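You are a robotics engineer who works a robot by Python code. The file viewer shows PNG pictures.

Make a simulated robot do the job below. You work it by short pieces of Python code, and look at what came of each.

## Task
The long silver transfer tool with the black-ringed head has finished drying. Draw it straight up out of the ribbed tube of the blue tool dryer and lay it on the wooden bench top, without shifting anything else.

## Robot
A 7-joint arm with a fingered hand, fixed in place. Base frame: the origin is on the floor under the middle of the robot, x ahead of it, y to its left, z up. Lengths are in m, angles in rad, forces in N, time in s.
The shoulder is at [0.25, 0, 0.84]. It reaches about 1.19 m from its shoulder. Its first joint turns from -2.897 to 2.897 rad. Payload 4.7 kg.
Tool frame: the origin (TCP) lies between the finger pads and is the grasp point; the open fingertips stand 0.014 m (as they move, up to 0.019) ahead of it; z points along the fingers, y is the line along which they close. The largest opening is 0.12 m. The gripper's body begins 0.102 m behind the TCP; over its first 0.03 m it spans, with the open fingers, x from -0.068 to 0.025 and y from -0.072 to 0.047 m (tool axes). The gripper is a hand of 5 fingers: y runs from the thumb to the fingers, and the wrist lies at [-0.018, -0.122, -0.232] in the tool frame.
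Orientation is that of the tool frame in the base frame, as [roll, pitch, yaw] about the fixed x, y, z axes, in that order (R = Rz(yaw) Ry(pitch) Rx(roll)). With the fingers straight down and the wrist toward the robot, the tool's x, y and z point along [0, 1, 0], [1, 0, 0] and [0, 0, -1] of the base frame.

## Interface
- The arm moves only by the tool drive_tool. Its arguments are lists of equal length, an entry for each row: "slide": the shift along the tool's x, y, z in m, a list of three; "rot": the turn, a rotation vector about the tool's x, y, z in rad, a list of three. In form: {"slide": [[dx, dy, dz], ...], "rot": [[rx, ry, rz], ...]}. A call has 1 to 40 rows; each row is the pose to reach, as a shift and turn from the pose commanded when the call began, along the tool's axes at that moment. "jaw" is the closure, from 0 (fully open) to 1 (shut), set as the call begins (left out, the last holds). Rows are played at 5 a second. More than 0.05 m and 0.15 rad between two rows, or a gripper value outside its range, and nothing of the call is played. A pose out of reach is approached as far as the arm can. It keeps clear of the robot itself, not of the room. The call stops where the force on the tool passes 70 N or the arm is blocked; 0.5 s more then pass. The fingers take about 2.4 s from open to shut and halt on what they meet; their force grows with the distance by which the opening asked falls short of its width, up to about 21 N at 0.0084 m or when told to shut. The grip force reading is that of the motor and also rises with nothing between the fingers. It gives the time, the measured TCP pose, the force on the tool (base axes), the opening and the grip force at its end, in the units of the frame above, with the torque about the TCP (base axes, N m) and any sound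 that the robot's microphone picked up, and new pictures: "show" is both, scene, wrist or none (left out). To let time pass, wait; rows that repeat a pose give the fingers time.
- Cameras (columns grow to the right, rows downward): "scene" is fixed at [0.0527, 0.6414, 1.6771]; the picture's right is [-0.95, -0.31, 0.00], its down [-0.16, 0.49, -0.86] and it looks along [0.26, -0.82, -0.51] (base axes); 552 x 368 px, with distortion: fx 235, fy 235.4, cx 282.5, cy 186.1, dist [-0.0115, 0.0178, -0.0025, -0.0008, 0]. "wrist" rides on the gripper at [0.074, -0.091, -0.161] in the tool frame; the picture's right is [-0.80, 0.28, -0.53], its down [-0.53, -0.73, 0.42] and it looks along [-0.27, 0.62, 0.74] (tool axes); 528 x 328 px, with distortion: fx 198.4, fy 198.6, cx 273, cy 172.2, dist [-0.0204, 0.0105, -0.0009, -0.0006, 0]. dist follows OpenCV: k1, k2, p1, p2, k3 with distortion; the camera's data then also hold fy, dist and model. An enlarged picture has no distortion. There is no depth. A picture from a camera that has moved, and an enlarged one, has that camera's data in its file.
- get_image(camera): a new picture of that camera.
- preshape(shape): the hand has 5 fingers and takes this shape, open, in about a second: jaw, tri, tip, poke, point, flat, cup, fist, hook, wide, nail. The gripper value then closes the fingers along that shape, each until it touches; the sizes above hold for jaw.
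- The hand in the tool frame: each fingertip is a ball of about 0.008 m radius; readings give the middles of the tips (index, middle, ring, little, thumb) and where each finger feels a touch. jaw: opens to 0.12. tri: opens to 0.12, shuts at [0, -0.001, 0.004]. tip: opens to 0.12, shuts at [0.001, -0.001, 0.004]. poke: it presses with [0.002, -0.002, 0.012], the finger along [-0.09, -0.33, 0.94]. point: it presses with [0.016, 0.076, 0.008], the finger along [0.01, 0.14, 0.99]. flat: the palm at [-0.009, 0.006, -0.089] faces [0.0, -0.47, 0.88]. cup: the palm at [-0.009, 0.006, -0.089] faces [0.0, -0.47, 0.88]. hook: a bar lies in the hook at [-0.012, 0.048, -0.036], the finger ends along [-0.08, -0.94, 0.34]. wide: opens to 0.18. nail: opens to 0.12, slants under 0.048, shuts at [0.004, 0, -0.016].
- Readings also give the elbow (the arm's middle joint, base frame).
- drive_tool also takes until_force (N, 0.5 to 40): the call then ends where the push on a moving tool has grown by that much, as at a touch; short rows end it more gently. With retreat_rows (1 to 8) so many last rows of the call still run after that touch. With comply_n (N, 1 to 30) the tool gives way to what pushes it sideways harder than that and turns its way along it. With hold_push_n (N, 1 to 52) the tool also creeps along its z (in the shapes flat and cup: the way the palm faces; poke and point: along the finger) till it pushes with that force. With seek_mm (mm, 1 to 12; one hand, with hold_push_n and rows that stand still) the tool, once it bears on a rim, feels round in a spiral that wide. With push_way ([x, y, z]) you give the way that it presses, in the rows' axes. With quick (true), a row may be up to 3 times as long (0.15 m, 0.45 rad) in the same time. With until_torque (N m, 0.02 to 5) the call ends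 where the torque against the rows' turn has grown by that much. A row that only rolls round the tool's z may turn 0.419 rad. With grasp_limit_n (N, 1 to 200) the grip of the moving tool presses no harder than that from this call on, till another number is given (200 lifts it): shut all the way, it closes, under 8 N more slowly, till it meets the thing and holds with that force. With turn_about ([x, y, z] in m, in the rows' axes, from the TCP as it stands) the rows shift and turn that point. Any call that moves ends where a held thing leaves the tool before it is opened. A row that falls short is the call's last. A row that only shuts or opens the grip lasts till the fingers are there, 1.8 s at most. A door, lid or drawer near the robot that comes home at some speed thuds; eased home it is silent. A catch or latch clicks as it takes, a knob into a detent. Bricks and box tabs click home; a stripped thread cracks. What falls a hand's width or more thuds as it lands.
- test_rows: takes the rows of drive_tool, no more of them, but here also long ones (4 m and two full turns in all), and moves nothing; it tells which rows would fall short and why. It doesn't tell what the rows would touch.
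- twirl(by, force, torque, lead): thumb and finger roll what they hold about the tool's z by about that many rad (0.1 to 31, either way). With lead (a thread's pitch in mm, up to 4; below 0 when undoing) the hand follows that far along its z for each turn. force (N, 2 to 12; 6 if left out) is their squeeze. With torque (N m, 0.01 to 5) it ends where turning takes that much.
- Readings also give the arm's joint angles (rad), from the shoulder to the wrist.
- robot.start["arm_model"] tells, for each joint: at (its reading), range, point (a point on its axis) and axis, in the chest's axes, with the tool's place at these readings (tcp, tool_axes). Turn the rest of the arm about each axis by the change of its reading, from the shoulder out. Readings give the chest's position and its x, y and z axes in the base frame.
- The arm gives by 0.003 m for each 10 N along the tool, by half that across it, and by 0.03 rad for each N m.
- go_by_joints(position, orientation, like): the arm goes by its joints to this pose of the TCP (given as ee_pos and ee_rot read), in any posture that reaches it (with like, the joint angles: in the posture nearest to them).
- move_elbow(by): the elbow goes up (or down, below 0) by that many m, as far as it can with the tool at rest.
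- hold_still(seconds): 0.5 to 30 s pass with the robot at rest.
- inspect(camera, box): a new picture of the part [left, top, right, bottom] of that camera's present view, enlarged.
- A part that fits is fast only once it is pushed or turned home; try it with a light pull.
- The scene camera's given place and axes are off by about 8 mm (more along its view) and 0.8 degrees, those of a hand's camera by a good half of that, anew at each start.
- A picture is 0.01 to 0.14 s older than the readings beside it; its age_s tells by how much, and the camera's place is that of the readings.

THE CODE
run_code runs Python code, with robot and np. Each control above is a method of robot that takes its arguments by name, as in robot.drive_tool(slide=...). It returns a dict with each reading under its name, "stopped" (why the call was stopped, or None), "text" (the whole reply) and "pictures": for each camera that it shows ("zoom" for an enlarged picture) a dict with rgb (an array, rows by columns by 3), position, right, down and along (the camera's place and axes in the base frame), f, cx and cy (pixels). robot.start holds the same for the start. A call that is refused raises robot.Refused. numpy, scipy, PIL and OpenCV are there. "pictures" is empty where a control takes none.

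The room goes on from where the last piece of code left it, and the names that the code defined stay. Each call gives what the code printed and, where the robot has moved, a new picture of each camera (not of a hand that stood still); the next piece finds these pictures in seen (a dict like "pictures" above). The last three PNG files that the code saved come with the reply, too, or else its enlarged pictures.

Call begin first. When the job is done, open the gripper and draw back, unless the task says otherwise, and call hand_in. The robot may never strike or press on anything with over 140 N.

Request:
begin()

```text
The code runs in /workdir/runs/start0.
t: 0.0
ee_pos: [1.0234, 0.1687, 1.1084]
ee_rot: [3.141, 0.0, 1.57]
contact_force: [-0.6, 0.7, -1.0]
ft_torque: [0.01, -0.01, 0.01]
opening: 0.1197
grasp_force: 0.1
shape: jaw
fingertips: [[0.0069, 0.0678, 0.0046], [-0.0123, 0.0669, 0.0051], [-0.0327, 0.0689, -0.0008], [-0.0515, 0.0675, -0.0225], [0.0002, -0.0694, 0.0033]]
joint angles: [-0.227, 0.515, -0.185, 1.173, -0.162, 1.011, 0.269]
elbow: [0.4847, 0.0556, 1.2672]
chest position: [0.2504, -0.0005, 0.8411]
chest axes: [[1.0, 0.0, -0.0001], [0.0, 1.0, -0.0001], [0.0001, 0.0001, 1.0]]
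at 0 s; pictures: scene, wrist
```

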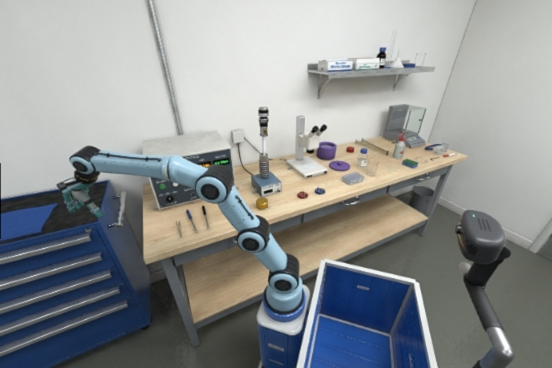

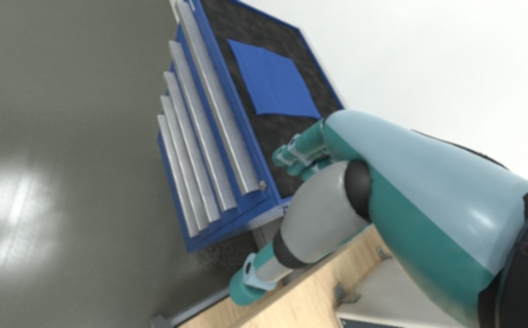

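```python
import numpy as np
from PIL import Image
print({k:v for k,v in robot.start.items() if k not in('pictures','text')})
for c,p in robot.start['pictures'].items():
    print(c,{k:v for k,v in p.items() if k!='rgb'})
r=robot.inspect(camera='scene',box=[220,95,320,215])
print(r['text'])
Image.fromarray(r['pictures']['zoom']['rgb']).save('z1.png')
print({k:v for k,v in r['pictures']['zoom'].items() if k!='rgb'})
r=robot.inspect(camera='scene',box=[130,90,400,260])
Image.fromarray(r['pictures']['zoom']['rgb']).save('z2.png')
```

```text
{'stopped': None, 't': 0.0, 'ee_pos': [1.0234, 0.1687, 1.1084], 'ee_rot': [3.141, 0.0, 1.57], 'contact_force': [-0.6, 0.7, -1.0], 'ft_torque': [0.01, -0.01, 0.01], 'opening': 0.1197, 'grasp_force': 0.1, 'shape': 'jaw', 'fingertips': [[0.0069, 0.0678, 0.0046], [-0.0123, 0.0669, 0.0051], [-0.0327, 0.0689, -0.0008], [-0.0515, 0.0675, -0.0225], [0.0002, -0.0694, 0.0033]], 'joint angles': [-0.227, 0.515, -0.185, 1.173, -0.162, 1.011, 0.269], 'elbow': [0.4847, 0.0556, 1.2672], 'chest position': [0.2504, -0.0005, 0.8411], 'chest axes': [[1.0, 0.0, -0.0001], [0.0, 1.0, -0.0001], [0.0001, 0.0001, 1.0]], 'arm_model': {'at': [-0.22759, 0.51522, -0.185, 1.17286, -0.16162, 1.01089, 0.26948], 'range': [[-2.86234, 2.86234], [-1.46608, 2.05949], [-0.45379, 1.65806], [0.03491, 2.56563], [-2.86234, 2.86234], [-2.00713, 2.00713], [-3.00197, 3.00197]], 'point': [[-0.0001, 0.0, -0.1599], [-0.0001, 0.0, 0.0001], [0.1169, 0.0271, 0.2123], [0.2331, 0.054, 0.4291], [0.3648, 0.0845, 0.4809], [0.6505, 0.1507, 0.5009], [0.6927, 0.1507, 0.445]], 'axis': [[0.0001, 0.0001, -1.0], [-0.2257, 0.9742, 0.0], [-0.2257, 0.9742, 0.0], [-0.2257, 0.9742, 0.0], [0.972, 0.2252, 0.0678], [-0.2121, 0.964, -0.1605], [0.6023, -0.0004, -0.7983]], 'slides': [False, False, False, False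, False, False, False], 'tcp': [0.7731, 0.1684, 0.2686], 'tool_axes': [[0.0004, 1.0, -0.0001], [1.0, -0.0004, 0.0006], [0.0006, -0.0001, -1.0]]}}
scene {'position': array([0.0527, 0.6414, 1.6771]), 'right': array([-0.9515, -0.3076,  0.    ]), 'down': array([-0.1571,  0.4859, -0.8598]), 'along': array([ 0.2645, -0.8181, -0.5106]), 'f': 235.0, 'cx': 282.5, 'cy': 186.1, 'fy': 235.4, 'dist': array([-0.0115,  0.0178, -0.0025, -0.0008,  0.    ]), 'model': 'radial', 'age_s': 0.031}
wrist {'position': array([0.931 , 0.2418, 1.2704]), 'right': array([ 0.2792, -0.8041,  0.5249]), 'down': array([-0.7324, -0.5318, -0.4251]), 'along': array([ 0.6209, -0.2658, -0.7374]), 'f': 198.4, 'cx': 273.0, 'cy': 172.2, 'fy': 198.6, 'dist': array([-0.0204,  0.0105, -0.0009, -0.0006,  0.    ]), 'model': 'radial', 'age_s': 0.022}
3.11 times; it has an f, cx and cy of its own
{'position': array([0.0527, 0.6414, 1.6771]), 'right': array([-0.9515, -0.3076,  0.    ]), 'down': array([-0.1571,  0.4859, -0.8598]), 'along': array([ 0.2645, -0.8181, -0.5106]), 'f': 730.7, 'cx': 314.7, 'cy': 282.2, 'age_s': 0.031}
at 0 s; pictures: z1.png, z2.png
```

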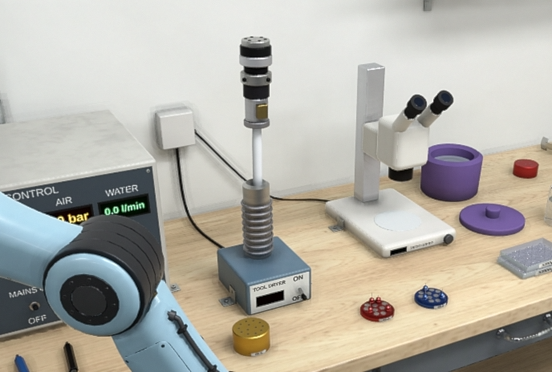

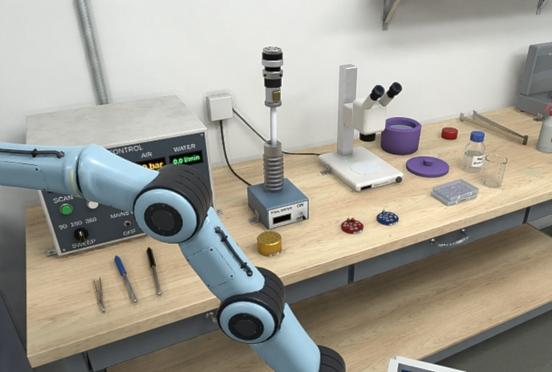

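```python
import cv2
from scipy.spatial.transform import Rotation as Rot
def ray(p,u,v):
    if 'dist' in p and p.get('dist') is not None:
        K=np.array([[p['f'],0,p['cx']],[0,p.get('fy',p['f']),p['cy']],[0,0,1]])
        x,y=cv2.undistortPoints(np.array([[[u,v]]],float),K,np.array(p['dist']))[0,0]
    else:
        x,y=(u-p['cx'])/p['f'],(v-p['cy'])/p['f']
    d=x*np.array(p['right'])+y*np.array(p['down'])+np.array(p['along'])
    return np.array(p['position']),d/np.linalg.norm(d)
def onz(p,u,v,z):
    o,d=ray(p,u,v); return o+d*(z-o[2])/d[2]
def proj(p,X):
    X=np.array(X)-p['position']; c=np.array([X@p['right'],X@p['down'],X@p['along']])
    if 'dist' in p and p.get('dist') is not None:
        K=np.array([[p['f'],0,p['cx']],[0,p.get('fy',p['f']),p['cy']],[0,0,1]])
        return cv2.projectPoints(c[None],np.zeros(3),np.zeros(3),K,np.array(p['dist']))[0][0,0]
    return np.array([p['cx']+p['f']*c[0]/c[2],p['cy']+p['f']*c[1]/c[2]])
def tri(rays):
    A=np.zeros((3,3));b=np.zeros(3)
    for o,d in rays:
        M=np.eye(3)-np.outer(d,d);A+=M;b+=M@o
    X=np.linalg.solve(A,b)
    return X,[float(np.linalg.norm(np.cross(X-o,d))) for o,d in rays]
def zoom(cam,box,name,scale=1):
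    r=robot.inspect(camera=cam,box=box);p=r['pictures']['zoom']
    im=Image.fromarray(p['rgb'])
    if scale!=1: im=im.resize((int(im.width*scale),int(im.height*scale)),Image.LANCZOS)
    im.save(name);return p
S0=robot.start['pictures']['scene']
zs1=zoom('scene',[235,100,295,160],'z1.png',2)
zs2=zoom('scene',[235,150,295,210],'z2.png',2)
print({k:v for k,v in zs1.items() if k!='rgb'},zs1['rgb'].shape)
print({k:v for k,v in zs2.items() if k!='rgb'})
for z in (0.7,0.75,0.8,0.85,0.9):
    print(z,[onz(S0,u,v,z).round(3) for u,v in [(145,264),(467,157),(268,195),(262,207)]])
```

```text
{'position': array([0.0527, 0.6414, 1.6771]), 'right': array([-0.9515, -0.3076,  0.    ]), 'down': array([-0.1571,  0.4859, -0.8598]), 'along': array([ 0.2645, -0.8181, -0.5106]), 'f': 1463.3, 'cx': 384.7, 'cy': 534.3, 'age_s': 0.031} (372, 552, 3)
{'position': array([0.0527, 0.6414, 1.6771]), 'right': array([-0.9515, -0.3076,  0.    ]), 'down': array([-0.1571,  0.4859, -0.8598]), 'along': array([ 0.2645, -0.8181, -0.5106]), 'f': 1461.3, 'cx': 384.6, 'cy': 223.8, 'age_s': 0.031}
0.7 [array([0.997, 0.058, 0.7  ]), array([-1.066, -2.055,  0.7  ]), array([ 0.623, -0.763,  0.7  ]), array([ 0.608, -0.604,  0.7  ])]
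0.75 [array([0.949, 0.087, 0.75 ]), array([-1.009, -1.917,  0.75 ]), array([ 0.594, -0.691,  0.75 ]), array([ 0.58, -0.54,  0.75])]
0.8 [array([0.9  , 0.117, 0.8  ]), array([-0.952, -1.779,  0.8  ]), array([ 0.565, -0.619,  0.8  ]), array([ 0.551, -0.476,  0.8  ])]
0.85 [array([0.852, 0.147, 0.85 ]), array([-0.894, -1.641,  0.85 ]), array([ 0.536, -0.548,  0.85 ]), array([ 0.523, -0.413,  0.85 ])]
0.9 [array([0.804, 0.177, 0.9  ]), array([-0.837, -1.503,  0.9  ]), array([ 0.507, -0.476,  0.9  ]), array([ 0.494, -0.349,  0.9  ])]
at 0 s; pictures: z1.png, z2.png
```

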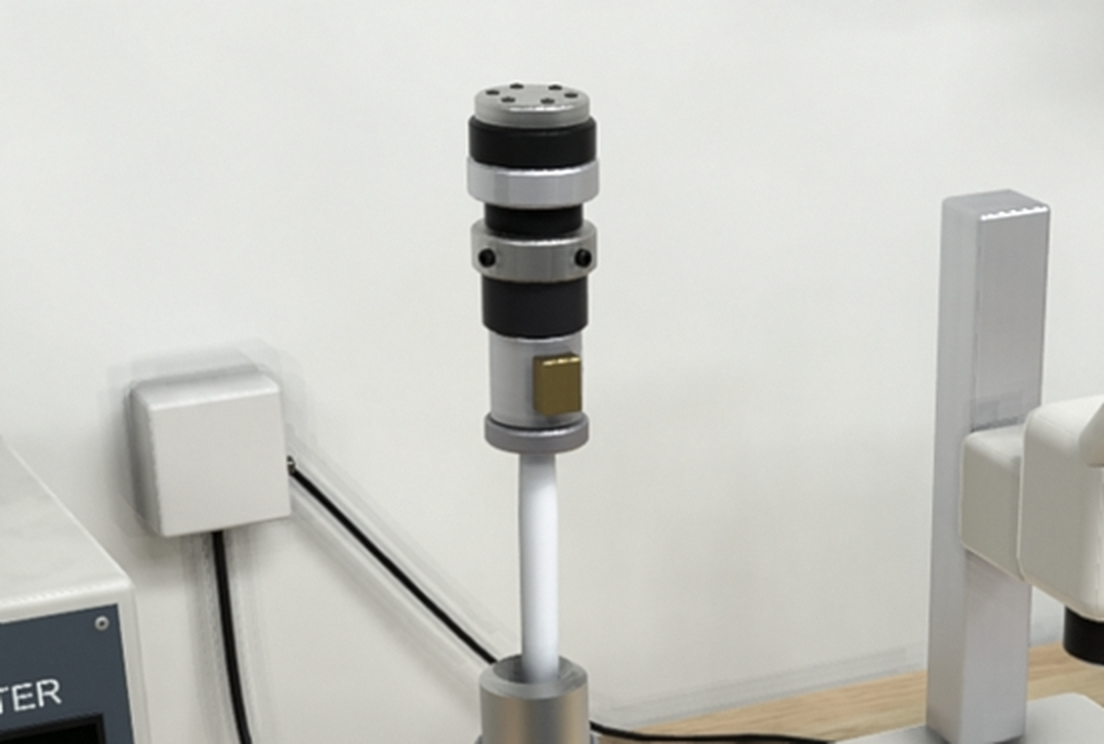

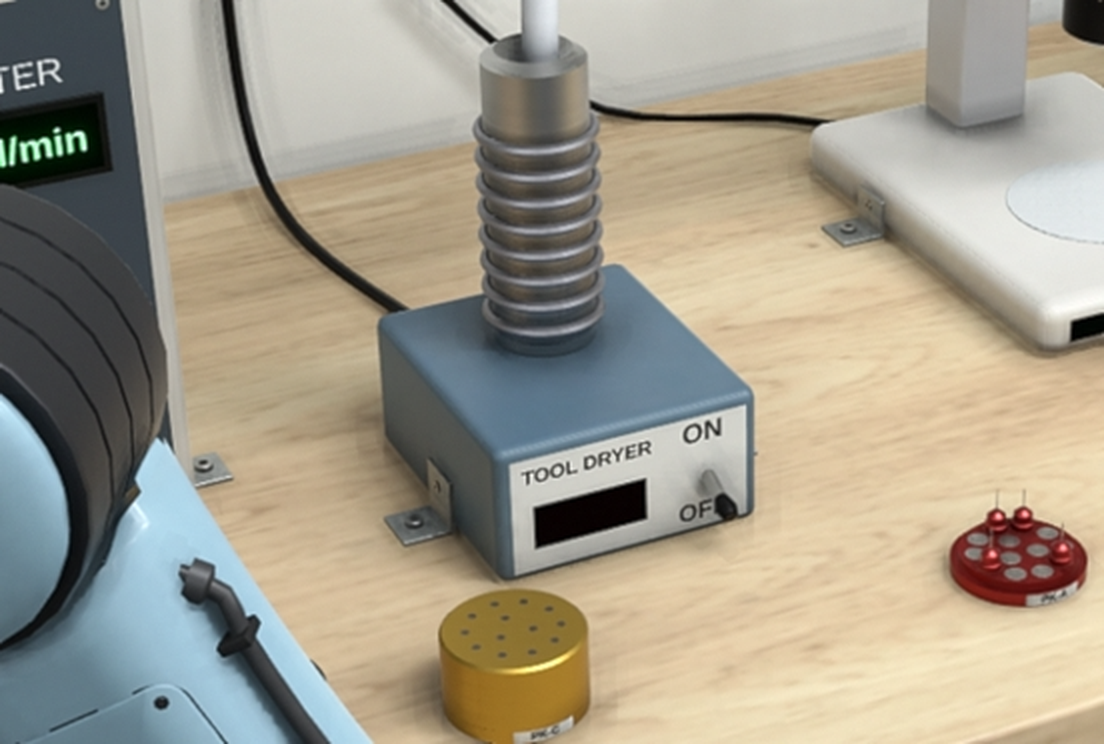

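```python
last=dict(robot.start)
def Rof(r): return Rot.from_euler('xyz',r['ee_rot']).as_matrix()
def pose(): return np.array(last['ee_pos']),Rof(last)
def show(r):
    print({k:r.get(k) for k in ('stopped','t','ee_pos','ee_rot','contact_force','ft_torque','opening','grasp_force','joint angles','elbow')})
def rows_to(P,R,step=0.03,astep=0.09,p0=None,R0=None,nmin=1):
    if p0 is None: p0,R0=pose()
    d=R0.T@(np.array(P)-p0); w=Rot.from_matrix(R0.T@R).as_rotvec()
    n=max(nmin,int(np.ceil(max(np.linalg.norm(d)/step,np.linalg.norm(w)/astep))))
    return [(d*(i+1)/n).tolist() for i in range(n)],[(w*(i+1)/n).tolist() for i in range(n)]
def test(P,R,**k):
    s,w=rows_to(P,R,**k)
    r=robot.test_rows(slide=s,rot=w);print(r['text']);return r
def move(P,R=None,step=0.03,astep=0.09,nmin=1,quiet=False,**k):
    global last
    if R is None: R=pose()[1]
    s,w=rows_to(P,R,step,astep,nmin=nmin)
    assert len(s)<=40,len(s)
    r=robot.drive_tool(slide=s,rot=w,**k);last=r
    if not quiet: show(r)
    return r
def Rdown(deg):
    a=np.radians(deg);y=np.array([np.cos(a),np.sin(a),0]);z=np.array([0,0,-1.]);return np.column_stack([np.cross(y,z),y,z])
def Rside(deg):
    a=np.radians(deg);z=np.array([np.cos(a),np.sin(a),0]);x=np.array([0,0,1.]);return np.column_stack([x,np.cross(z,x),z])
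p,R=pose()
test(p+[-0.05,0,0.2],R)
move(p+[-0.05,0,0.2],R)
test([0.72,-0.15,1.33],Rdown(-35))
```

```text
would fall short: row 7 (row 7: the arm is stretched; short by 0.012 m and 0.0 rad; no clear posture reaches the last pose from here; it does with the tool turned by [0.367, -0.367, 0.0] rad about the base axes)
fingertips at the last pose, as now bent (base frame): [[1.041, 0.176, 1.304], [1.041, 0.156, 1.303], [1.042, 0.136, 1.308], [1.04, 0.118, 1.33], [0.904, 0.169, 1.305]]
{'stopped': None, 't': 2.2, 'ee_pos': [0.9733, 0.1682, 1.2952], 'ee_rot': [3.14, 0.0, 1.57], 'contact_force': [1.2, -0.3, 0.3], 'ft_torque': [0.04, -0.02, 0.01], 'opening': 0.1196, 'grasp_force': 0.1, 'joint angles': [-0.248, 0.757, -0.227, 0.302, -0.15, 1.674, 0.183], 'elbow': [0.5673, 0.0809, 1.2066]}
every row is in reach
fingertips at the last pose, as now bent (base frame): [[0.781, -0.183, 1.329], [0.769, -0.2, 1.328], [0.759, -0.217, 1.333], [0.747, -0.23, 1.355], [0.665, -0.11, 1.33]]
at 2 s; pictures: scene, wrist
```

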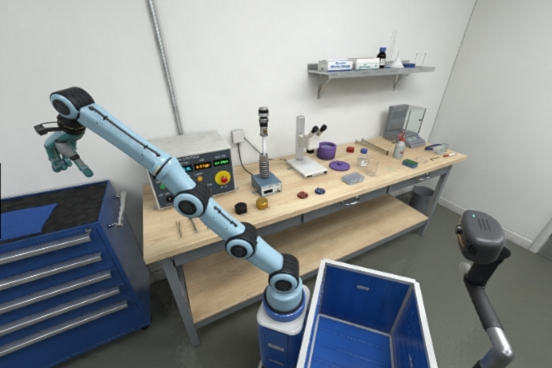

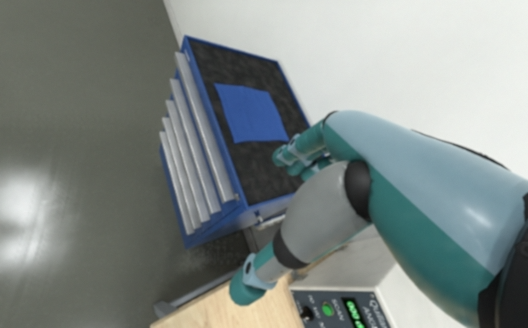

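```python
test([0.62,-0.15,1.28],Rdown(-80))
move([0.62,-0.15,1.28],Rdown(-80))
```

```text
every row is in reach
fingertips at the last pose, as now bent (base frame): [[0.64, -0.216, 1.279], [0.62, -0.219, 1.278], [0.601, -0.224, 1.283], [0.583, -0.225, 1.305], [0.609, -0.082, 1.28]]
{'stopped': None, 't': 6.2, 'ee_pos': [0.62, -0.1503, 1.284], 'ee_rot': [3.141, -0.001, 0.176], 'contact_force': [-0.4, 0.8, -0.2], 'ft_torque': [0.03, -0.02, 0.01], 'opening': 0.1197, 'grasp_force': 0.1, 'joint angles': [0.098, -0.188, -0.035, 1.44, -0.623, 1.695, 1.145], 'elbow': [0.1943, 0.0071, 1.3283]}
at 6 s; pictures: scene, wrist
```

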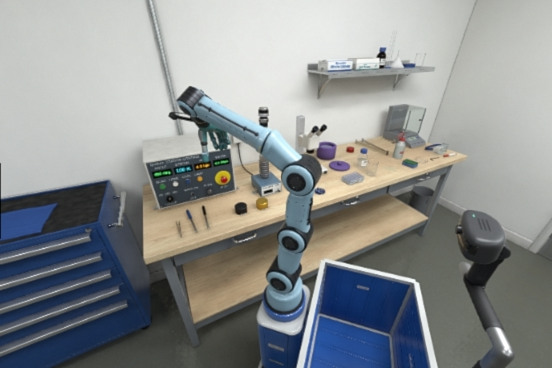

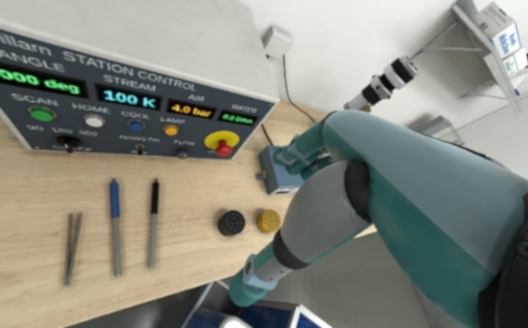

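```python
W1=seen['wrist'];S1=seen['scene']
print({k:v for k,v in W1.items() if k!='rgb'})
zw1=zoom('wrist',[330,40,430,130],'z1.png',2)
zw2=zoom('wrist',[40,150,300,310],'z2.png',2)
zs3=zoom('scene',[160,180,280,260],'z3.png',2)
```

```text
{'position': array([ 0.6764, -0.0463,  1.4462]), 'right': array([-0.7433, -0.4158,  0.5241]), 'down': array([-0.6514,  0.6282, -0.4254]), 'along': array([-0.1524, -0.6576, -0.7378]), 'f': 198.4, 'cx': 273.0, 'cy': 172.2, 'fy': 198.6, 'dist': array([-0.0204,  0.0105, -0.0009, -0.0006,  0.    ]), 'model': 'radial', 'age_s': 0.02}
at 6 s; pictures: z1.png, z2.png, z3.png
```

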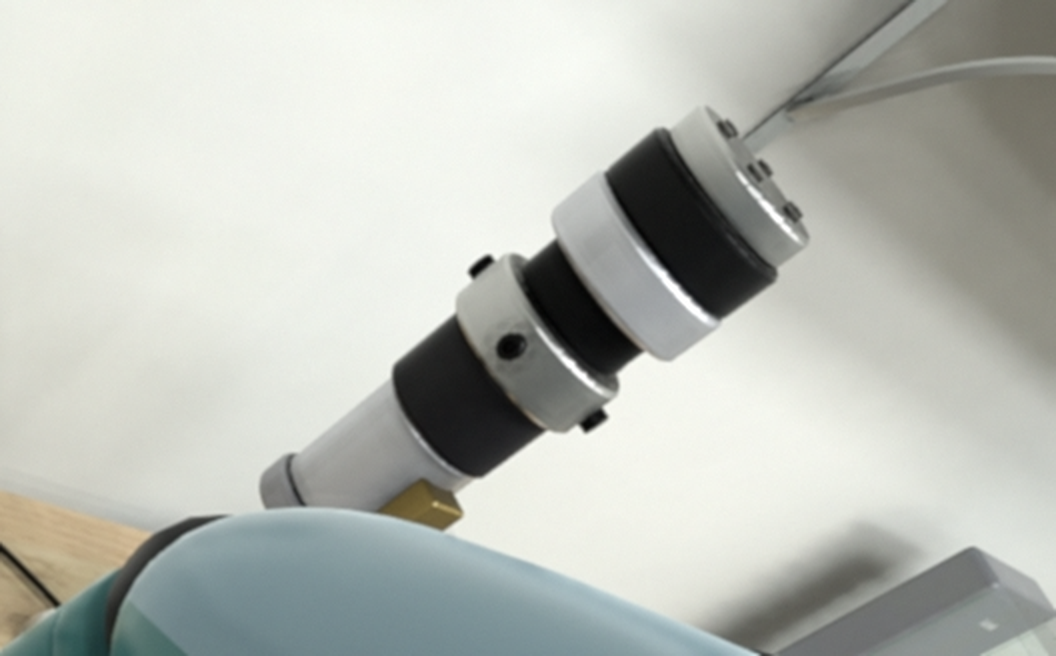

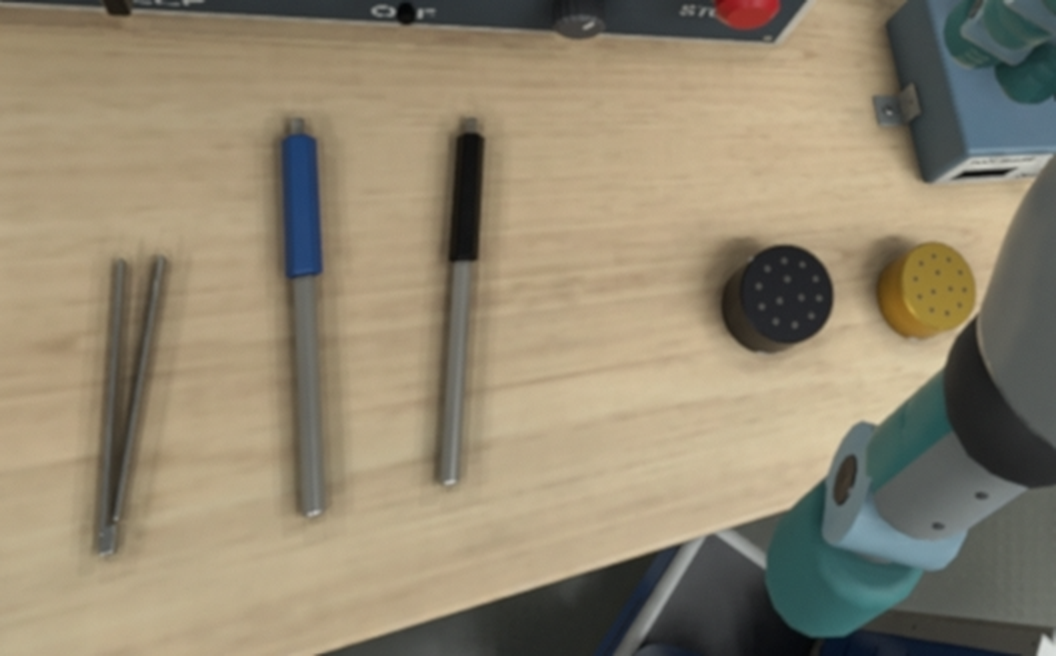

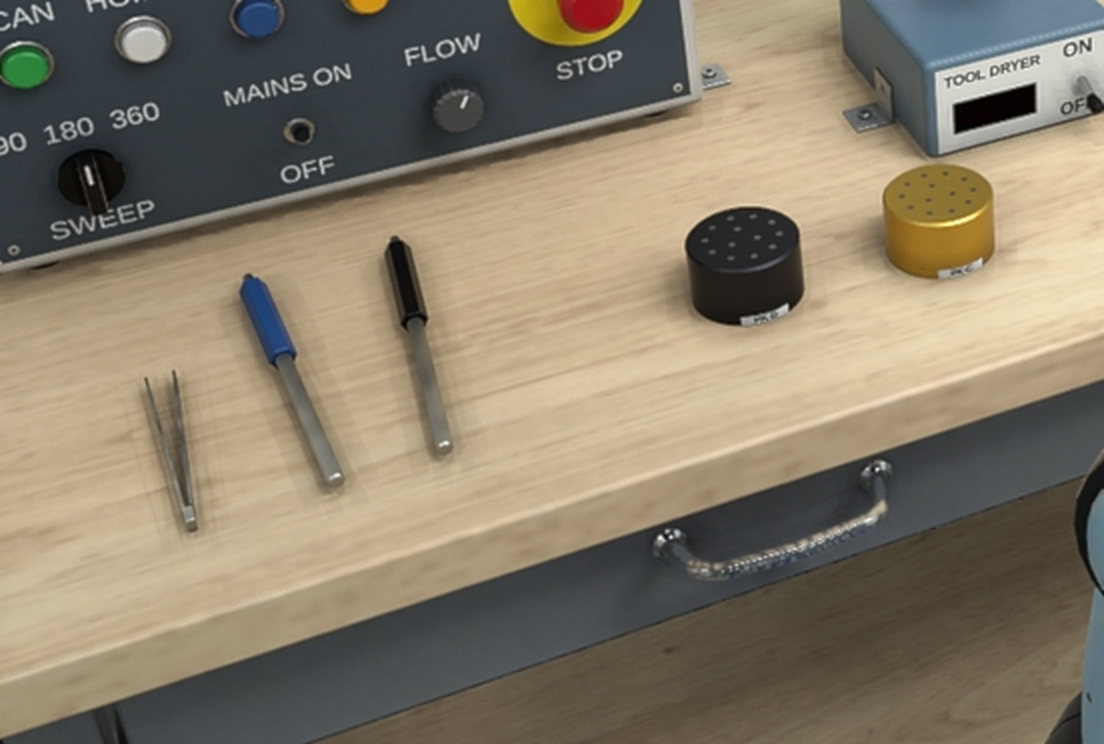

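```python
def r2(p,u,v,s=2): return ray(p,(u+0.5)/s-0.5,(v+0.5)/s-0.5)
pairs={'top':((zs1,532,96),(zw1,757,168)),
'blacktop':((zs3,743,237),(zw2,789,295)),
'goldtop':((zs3,938,192),(zw2,938,287)),
'tweez':((zs3,191,523),(zw2,106,548)),
'blue end':((zs3,334,480),(zw2,313,509)),
'black end':((zs3,443,447),(zw2,449,479)),
'blue tip':((zs3,248,278),(zw2,295,122)),
'bracket':((zs3,866,116),(zw2,888,112)),
'dryer corner':((zs3,933,156),(zw2,928,182)),
}
for k,(a,b) in pairs.items():
    X,e=tri([r2(*a),r2(*b)]);print(k,X.round(4),np.round(e,4))
test([0.38,-0.33,1.28],Rdown(-105))
```

```text
top [ 0.5507 -0.5651  1.3931] [0. 0.]
blacktop [ 0.5845 -0.269   0.944 ] [0.0019 0.0019]
goldtop [ 0.4942 -0.347   0.943 ] [0.0029 0.0029]
tweez [7.656e-01 5.000e-04 9.087e-01] [0.0015 0.0015]
blue end [ 0.7133 -0.0479  0.9108] [0.0011 0.0011]
black end [ 0.6734 -0.0877  0.911 ] [0.0011 0.0011]
blue tip [ 0.8688 -0.1816  0.9123] [0.0018 0.0018]
bracket [ 0.597  -0.4693  0.9051] [0.0014 0.0014]
dryer corner [ 0.535  -0.4386  0.9057] [0.0003 0.0003]
every row is in reach
fingertips at the last pose, as now bent (base frame): [[0.37, -0.397, 1.275], [0.351, -0.392, 1.275], [0.331, -0.388, 1.28], [0.314, -0.381, 1.302], [0.399, -0.263, 1.276]]
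at 6 s; pictures: scene, wrist
```

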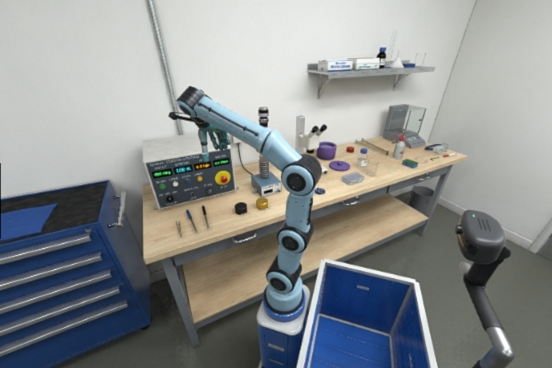

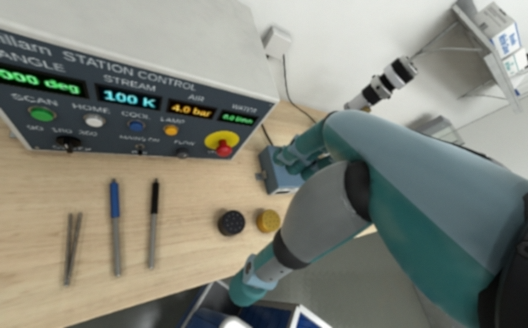

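```python
test([0.30,-0.40,1.25],Rdown(-105))
move([0.30,-0.40,1.25],Rdown(-105))
```

```text
every row is in reach
fingertips at the last pose, as now bent (base frame): [[0.29, -0.467, 1.246], [0.271, -0.462, 1.245], [0.251, -0.457, 1.25], [0.234, -0.451, 1.272], [0.319, -0.333, 1.247]]
{'stopped': None, 't': 9.7, 'ee_pos': [0.3006, -0.3977, 1.2516], 'ee_rot': [3.139, 0.0, -0.259], 'contact_force': [-0.1, 0.4, -0.7], 'ft_torque': [0.06, 0.05, -0.03], 'opening': 0.1197, 'grasp_force': 0.0, 'joint angles': [1.339, -0.333, 0.009, 1.595, -0.3, 1.295, 0.485], 'elbow': [0.2238, 0.113, 1.3148]}
at 10 s; pictures: scene, wrist
```

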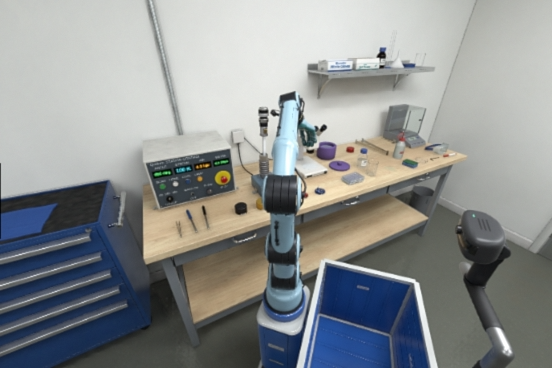

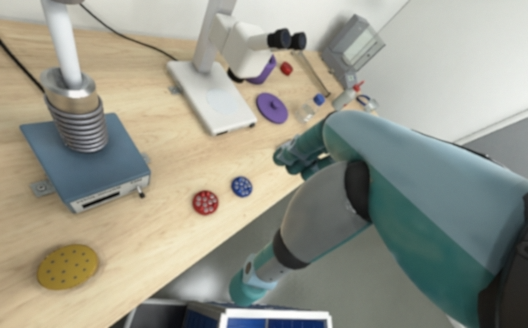

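```python
W2=seen['wrist']
zw3=zoom('wrist',[10,0,140,160],'z1.png',2)
zw4=zoom('wrist',[20,130,300,328],'z2.png',2)
Image.fromarray(W2['rgb']).resize((1056,656),Image.LANCZOS).save('z3.png')
```

```text
at 10 s; pictures: z1.png, z2.png, z3.png
```

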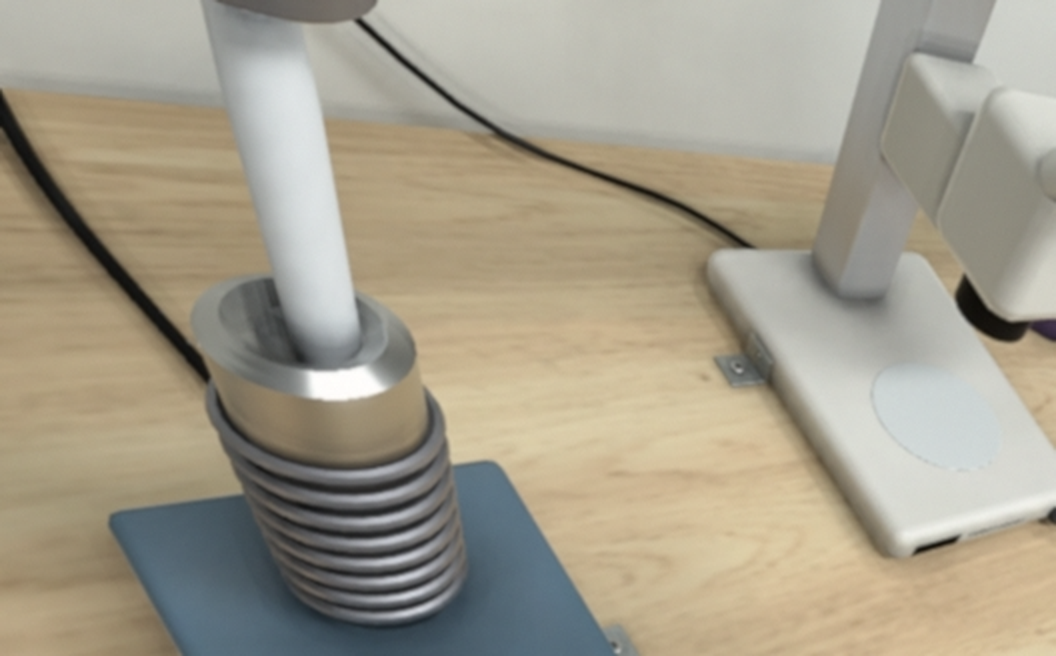

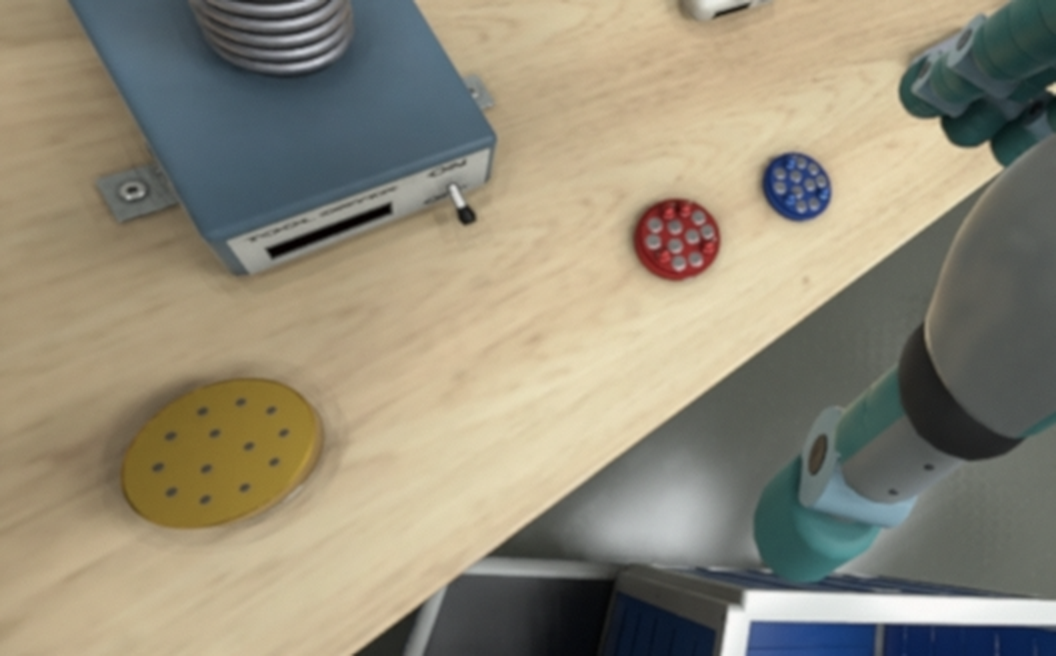

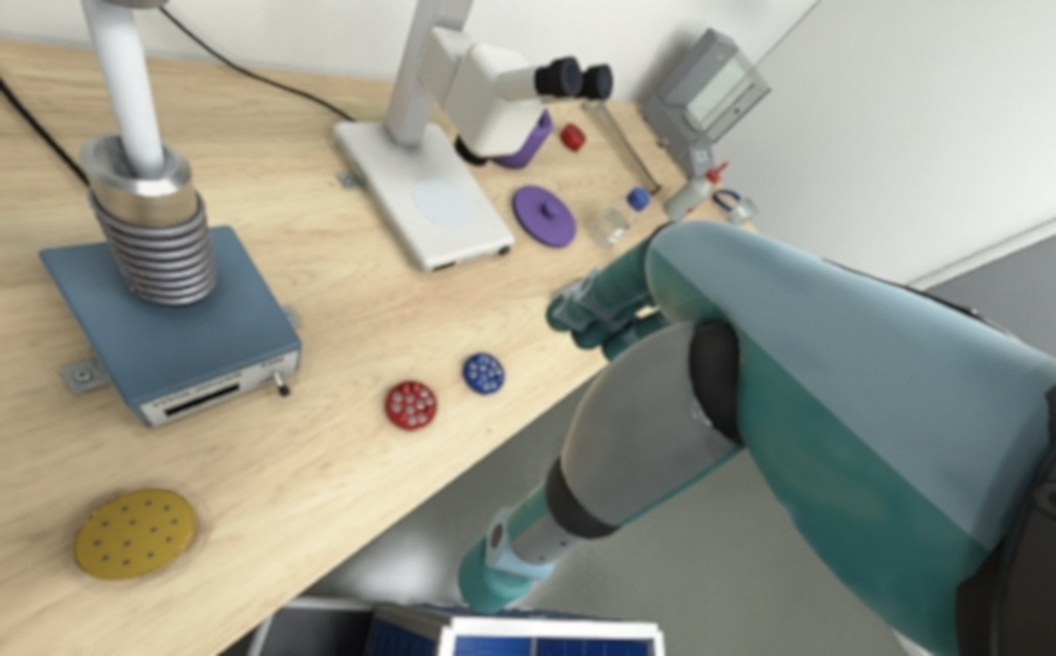

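```python
for k,rs in {'gold':[r2(zs3,938,192),r2(zw2,938,287),r2(zw4,223,452)],
 'gold ww':[r2(zw2,938,287),r2(zw4,223,452)],
 'bracket':[r2(zs3,866,116),r2(zw2,888,112),r2(zw4,131,190)],
 'bracket ww':[r2(zw2,888,112),r2(zw4,131,190)],
 'corner':[r2(zs3,933,156),r2(zw2,928,182),r2(zw4,240,277)],
 'corner ww':[r2(zw2,928,182),r2(zw4,240,277)],
 'mouth':[r2(zs1,534,673),r2(zw3,302,327)],
 'red':[r2(zs2,1018,551),r2(zw4,678,236)],
 'switch':[r2(zs2,727,507),r2(zw4,466,216)],
 }.items():
    X,e=tri(rs);print(k,X.round(4),np.round(e,4))
ZB=0.902
e=[onz(zw4,u/2,v/2,ZB) for u,v in [(345,655),(700,397),(1000,172)]]+[onz(zw2,u/2,v/2,ZB) for u,v in [(315,655),(780,513)]]
print(np.round(e,3))
def projN(p,X):
    X=X-p['position']; c=np.stack([X@p['right'],X@p['down'],X@p['along']],-1)
    x=c[...,0]/c[...,2];y=c[...,1]/c[...,2]
    if p.get('dist') is not None:
        k1,k2,p1,p2,k3=p['dist'];r=x*x+y*y;f=1+k1*r+k2*r*r
        x,y=x*f+2*p1*x*y+p2*(r+2*x*x),y*f+p1*(r+2*y*y)+2*p2*x*y
    u=p['cx']+p['f']*x;v=p['cy']+p.get('fy',p['f'])*y
    u[c[...,2]<=0.01]=-10
    return u.astype('f4'),v.astype('f4')
e=np.array(e);U=e[3]-e[2];U/=np.linalg.norm(U);V=np.array([U[1],-U[0],0]);print(U,V,np.degrees(np.arctan2(V[1],V[0])),e@V)
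def ortho(p,z=ZB,u0=0.75,u1=-0.65,v0=1.25,v1=0.4,res=0.00125):
    us=np.arange(u0,u1,-res);vs=np.arange(v0,v1,-res)
    X=us[None,:,None]*U+vs[:,None,None]*V+np.array([0,0,z])
    a,b=projN(p,X);im=cv2.remap(p['rgb'],a,b,cv2.INTER_CUBIC)
    for u in np.arange(-1,1,0.1):
        c=int((u0-u)/res);cv2.line(im,(c,0),(c,im.shape[0]),(0,0,255),1);cv2.putText(im,'%.1f'%u,(c+2,12),0,0.45,(255,0,0),1)
    for v in np.arange(0,1.5,0.1):
        c=int((v0-v)/res);cv2.line(im,(0,c),(im.shape[1],c),(0,0,255),1);cv2.putText(im,'%.1f'%v,(2,c-2),0,0.45,(255,0,0),1)
    return im
Image.fromarray(ortho(W1)).save('z1.png');Image.fromarray(ortho(W2)).save('z2.png');Image.fromarray(ortho(S0)).save('z3.png')
```

```text
gold [ 0.4932 -0.3481  0.9416] [0.0028 0.0034 0.002 ]
gold ww [ 0.4929 -0.349   0.9343] [0.0003 0.0003]
bracket [ 0.5975 -0.4713  0.9039] [0.0012 0.002  0.001 ]
bracket ww [ 0.598  -0.4718  0.9016] [0.0013 0.0013]
corner [ 0.5343 -0.4377  0.906 ] [0.0006 0.0011 0.0015]
corner ww [ 0.5342 -0.4382  0.9044] [0.0012 0.0012]
mouth [ 0.5566 -0.5535  1.1287] [0.0002 0.0002]
red [ 0.3041 -0.5257  0.9138] [0.0001 0.0001]
switch [ 0.4409 -0.4942  0.9314] [0.0006 0.0006]
[[ 0.409 -0.265  0.902]
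 [ 0.257 -0.415  0.902]
 [-0.032 -0.707  0.902]
 [ 0.667 -0.004  0.902]
 [ 0.503 -0.169  0.902]]
[0.70541316 0.70879635 0.        ] [ 0.70879635 -0.70541316  0.        ] -44.86293252739169 [0.47728474 0.4746081  0.47594775 0.47594775 0.47575479]
at 10 s; pictures: z1.png, z2.png, z3.png
```

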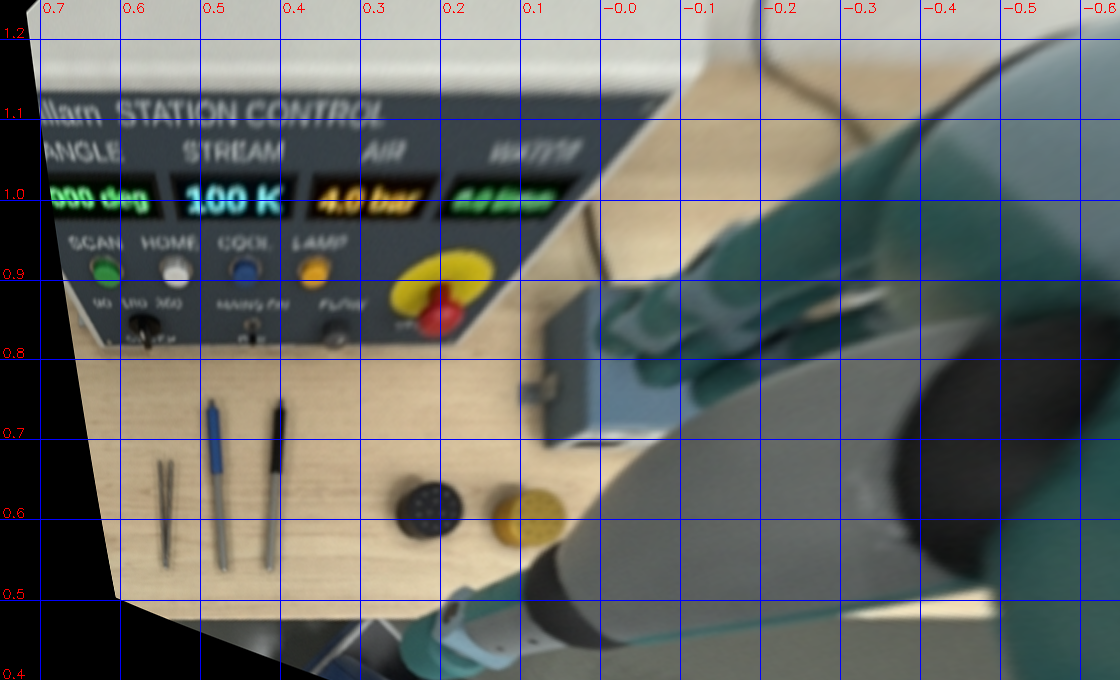

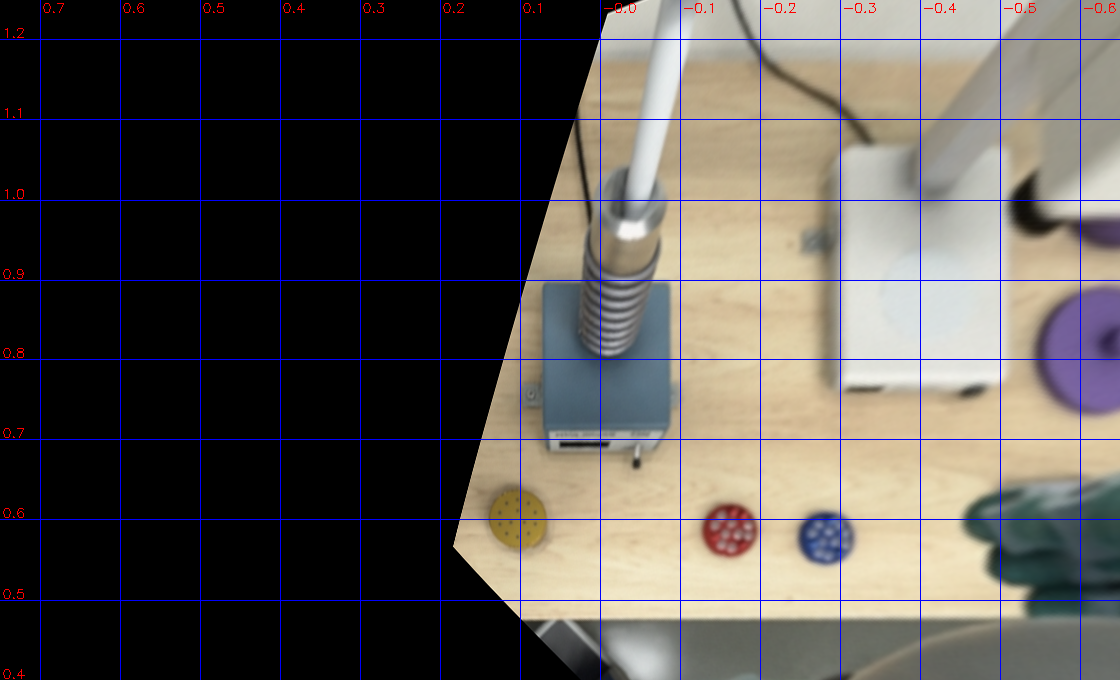

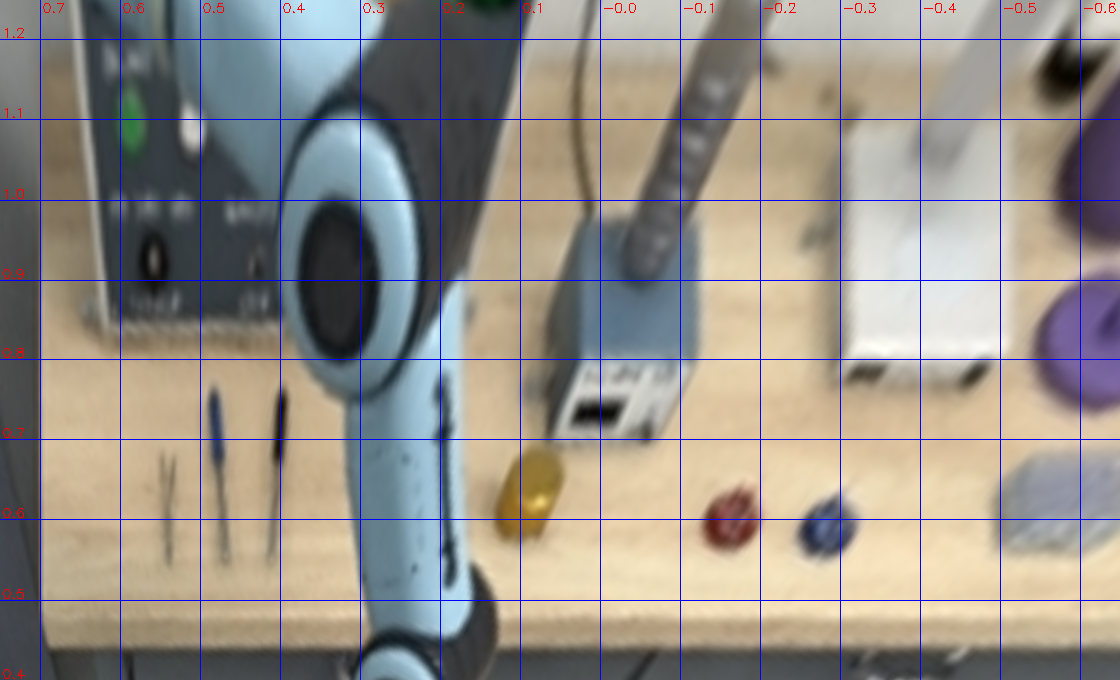

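```python
def B(u,v,z): return u*U+v*V+np.array([0,0,z])
def uv(X): return np.array([X@U,X@V,X[2]])
top=np.array([0.5507,-0.5651,1.393]);mouth=np.array([0.5566,-0.5535,1.1287])
print(uv(top),uv(mouth))
# heights of the section edges, from the silhouette in the scene zoom
ax=(top-mouth)/np.linalg.norm(top-mouth)
for name,(uL,uR,v) in {'cap top':(475,590,97),'black ring':(469,596,122),'silver ring top':(468,599,160),'silver ring bot':(468,599,193),'steel top':(472,598,228),'steel bot':(472,598,268),'black bot':(483,588,322),'flange top':(485,589,418),'flange bot':(485,589,438),'shaft':(520,556,520),'mouth':(480,588,673)}.items():
    X,e=tri([r2(zs1,(uL+uR)/2,v),(mouth,ax)])
    dep=(X-zs1['position'])@zs1['along']
    print(name,X.round(3),'d=%.4f'%((uR-uL)/2/zs1['f']*dep))
for k,rs in {'eyeL':[ray(S0,313.5,129),r2(W2,562,77)],'eyeR':[ray(S0,323.5,127.5),r2(W2,598,82)]}.items():
    X,e=tri(rs);print(k,uv(X).round(3),e)
def test_path(poses):
    p0,R0=pose()
    s=[(R0.T@(np.array(P)-p0)).tolist() for P,R in poses];w=[Rot.from_matrix(R0.T@R).as_rotvec().tolist() for P,R in poses]
    r=robot.test_rows(slide=s,rot=w);print(r['text']);return r
for yaw in(-45,-60,-68):
    Rg=Rside(yaw);G=np.array([0.553,-0.561,1.29])
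    test_path([(G-0.2*Rg[:,2],Rg),(G,Rg),(G+[0,0,0.14],Rg),(G+[0,0,0.28],Rg),(B(-0.05,0.62,1.5),Rg),(B(-0.15,0.6,1.2),Rdown(-45)),(B(-0.21,0.695,1.02),Rdown(-45)),(B(-0.21,0.695,0.93),Rdown(-45))])
```

```text
[-0.01206979  0.78896313  1.393     ] [3.14185280e-04 7.84962236e-01 1.12870000e+00]
cap top [ 0.551 -0.565  1.393] d=0.0497
black ring [ 0.551 -0.565  1.382] d=0.0551
silver ring top [ 0.551 -0.564  1.366] d=0.0571
silver ring bot [ 0.551 -0.563  1.352] d=0.0575
steel top [ 0.551 -0.563  1.337] d=0.0556
steel bot [ 0.552 -0.562  1.32 ] d=0.0559
black bot [ 0.552 -0.561  1.296] d=0.0470
flange top [ 0.553 -0.559  1.252] d=0.0473
flange bot [ 0.553 -0.559  1.243] d=0.0475
shaft [ 0.554 -0.557  1.204] d=0.0167
mouth [ 0.557 -0.553  1.129] d=0.0513
eyeL [-0.322  0.752  1.245] [0.0016337893525378466, 0.0016337893525379342]
eyeR [-0.403  0.762  1.24 ] [0.0007101362468319946, 0.0007101362468319345]
every row is in reach
fingertips at the last pose, as now bent (base frame): [[0.396, -0.683, 0.923], [0.382, -0.697, 0.922], [0.369, -0.712, 0.927], [0.354, -0.724, 0.949], [0.295, -0.591, 0.924]]
every row is in reach
fingertips at the last pose, as now bent (base frame): [[0.396, -0.683, 0.923], [0.382, -0.697, 0.922], [0.369, -0.712, 0.927], [0.354, -0.724, 0.949], [0.295, -0.591, 0.924]]
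every row is in reach
fingertips at the last pose, as now bent (base frame): [[0.396, -0.683, 0.923], [0.382, -0.697, 0.922], [0.369, -0.712, 0.927], [0.354, -0.724, 0.949], [0.295, -0.591, 0.924]]
at 10 s; pictures: scene, wrist
```

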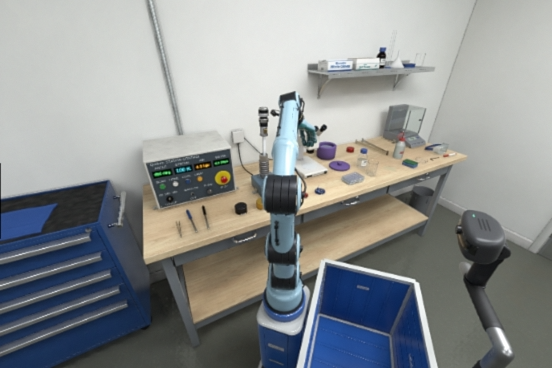

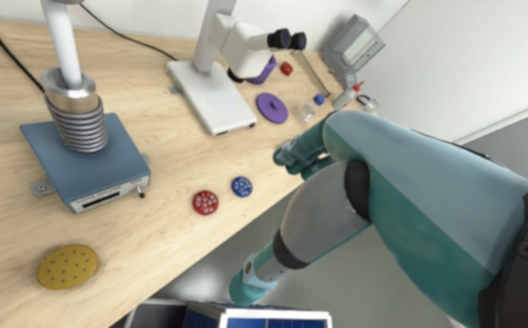

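```python
Rg=Rside(-60);G=np.array([0.552,-0.561,1.301])
test(G-0.2*Rg[:,2],Rg,astep=0.07)
r=move(G-0.2*Rg[:,2],Rg,astep=0.07)
```

```text
every row is in reach
fingertips at the last pose, as now bent (base frame): [[0.395, -0.427, 1.306], [0.396, -0.428, 1.286], [0.392, -0.424, 1.266], [0.383, -0.404, 1.248], [0.514, -0.359, 1.299]]
{'stopped': None, 't': 15.4, 'ee_pos': [0.4529, -0.3889, 1.2989], 'ee_rot': [-3.117, -1.567, -1.077], 'contact_force': [-0.3, 0.1, -0.4], 'ft_torque': [0.01, 0.0, 0.01], 'opening': 0.1197, 'grasp_force': 0.0, 'joint angles': [0.581, -1.136, 1.079, 1.51, -1.51, 1.121, 3.005], 'elbow': [0.0907, 0.1057, 1.1902]}
at 15 s; pictures: scene, wrist
```

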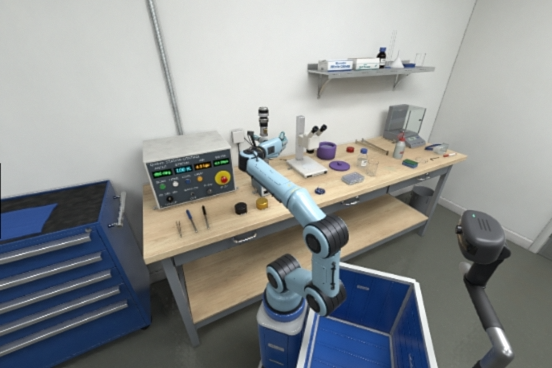

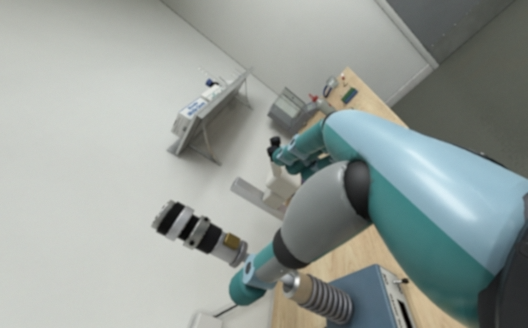

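```python
W3=seen['wrist']
zw5=zoom('wrist',[140,185,260,285],'z1.png',2)
am=robot.start['arm_model'];chest=np.array([0.25,0,0.84])
def fk(q):
    T=np.eye(4);pts=[]
    for i in range(7):
        a=np.array(am['axis'][i]);a/=np.linalg.norm(a);p=np.array(am['point'][i])
        pts.append((T@np.r_[p,1])[:3]+chest)
        Ri=Rot.from_rotvec(a*(q[i]-am['at'][i])).as_matrix();Ti=np.eye(4);Ti[:3,:3]=Ri;Ti[:3,3]=p-Ri@p
        T=T@Ti
    return (T@np.r_[am['tcp'],1])[:3]+chest,T[:3,:3]@np.array(am['tool_axes']).T,np.array(pts)
P_,R_,pts=fk(last['joint angles']);print(P_,R_.round(3),pts.round(3))
for k,rs in {'bin1':[ray(S0,323,260),r2(W2,443,620)],'bin2':[ray(S0,418,281),r2(W2,660,627)]}.items():
    X,e=tri(rs);print(k,X.round(3),e)
from scipy.optimize import least_squares
lo,hi=np.array(am['range']).T
def ik(P,R,q0):
    q0=np.clip(q0,lo+1e-3,hi-1e-3)
    def f(q):
        p,r,_=fk(q);return np.r_[(p-P)*100,Rot.from_matrix(r.T@R).as_rotvec()*30,(q-q0)*0.05]
    s=least_squares(f,q0,bounds=(lo,hi));return s.x,np.linalg.norm(s.fun[:6])
q=np.array(last['joint angles'])
for P,R in [(G-0.1*Rg[:,2],Rg),(G,Rg),(G+[0,0,0.14],Rg),(G+[0,0,0.28],Rg),(B(-0.05,0.62,1.5),Rg),(B(-0.15,0.6,1.2),Rdown(-45)),(B(-0.21,0.695,1.02),Rdown(-45)),(B(-0.21,0.695,0.93),Rdown(-45))]:
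    q,e=ik(P,R,q);print(q.round(2),round(e,3),fk(q)[2][[2,3,5]].round(2).tolist())
```

```text
[ 0.45259043 -0.38979761  1.29835209] [[ 0.004 -0.869  0.496]
 [-0.004 -0.496 -0.869]
 [ 1.     0.001 -0.005]] [[ 0.25   0.     0.68 ]
 [ 0.25  -0.     0.84 ]
 [ 0.065  0.121  0.943]
 [ 0.089  0.106  1.189]
 [ 0.2    0.033  1.247]
 [ 0.444 -0.127  1.282]
 [ 0.435 -0.197  1.281]]
bin1 [ 0.121 -0.284  0.667] [0.003922346440407808, 0.003922346440407795]
bin2 [-0.353 -0.286  0.676] [0.0029126478171928867, 0.002912647817192749]
[ 0.72 -1.02  1.29  1.19 -1.49  0.98  3.  ] 0.0 [[0.09, 0.14, 0.97], [0.17, 0.07, 1.19], [0.49, -0.21, 1.28]]
[ 0.8  -0.8   1.36  0.9  -1.48  0.9   3.  ] 0.0 [[0.13, 0.12, 1.01], [0.24, 0.01, 1.19], [0.54, -0.3, 1.28]]
[ 0.8  -0.57  1.07  0.73 -1.31  0.94  2.72] 0.0 [[0.16, 0.09, 1.05], [0.27, -0.02, 1.24], [0.54, -0.3, 1.42]]
[ 0.8  -0.23  0.69  0.49 -1.14  1.04  2.4 ] 0.0 [[0.21, 0.04, 1.08], [0.31, -0.06, 1.28], [0.54, -0.3, 1.56]]
[ 0.97 -0.82  0.93  0.98 -1.09  0.84  2.47] 0.0 [[0.15, 0.15, 1.01], [0.19, 0.09, 1.24], [0.39, -0.21, 1.48]]
[ 1.64 -0.44  1.02  0.63  0.47  1.48 -0.78] 0.0 [[0.26, 0.1, 1.06], [0.25, -0.07, 1.24], [0.22, -0.46, 1.43]]
[ 1.58 -0.33  1.21  0.65  0.48  1.17 -0.89] 0.0 [[0.25, 0.08, 1.07], [0.25, -0.13, 1.19], [0.25, -0.57, 1.25]]
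[ 1.58 -0.39  1.35  0.73  0.52  1.03 -0.97] 0.0 [[0.25, 0.09, 1.07], [0.25, -0.13, 1.17], [0.25, -0.57, 1.16]]
at 15 s; pictures: z1.png
```

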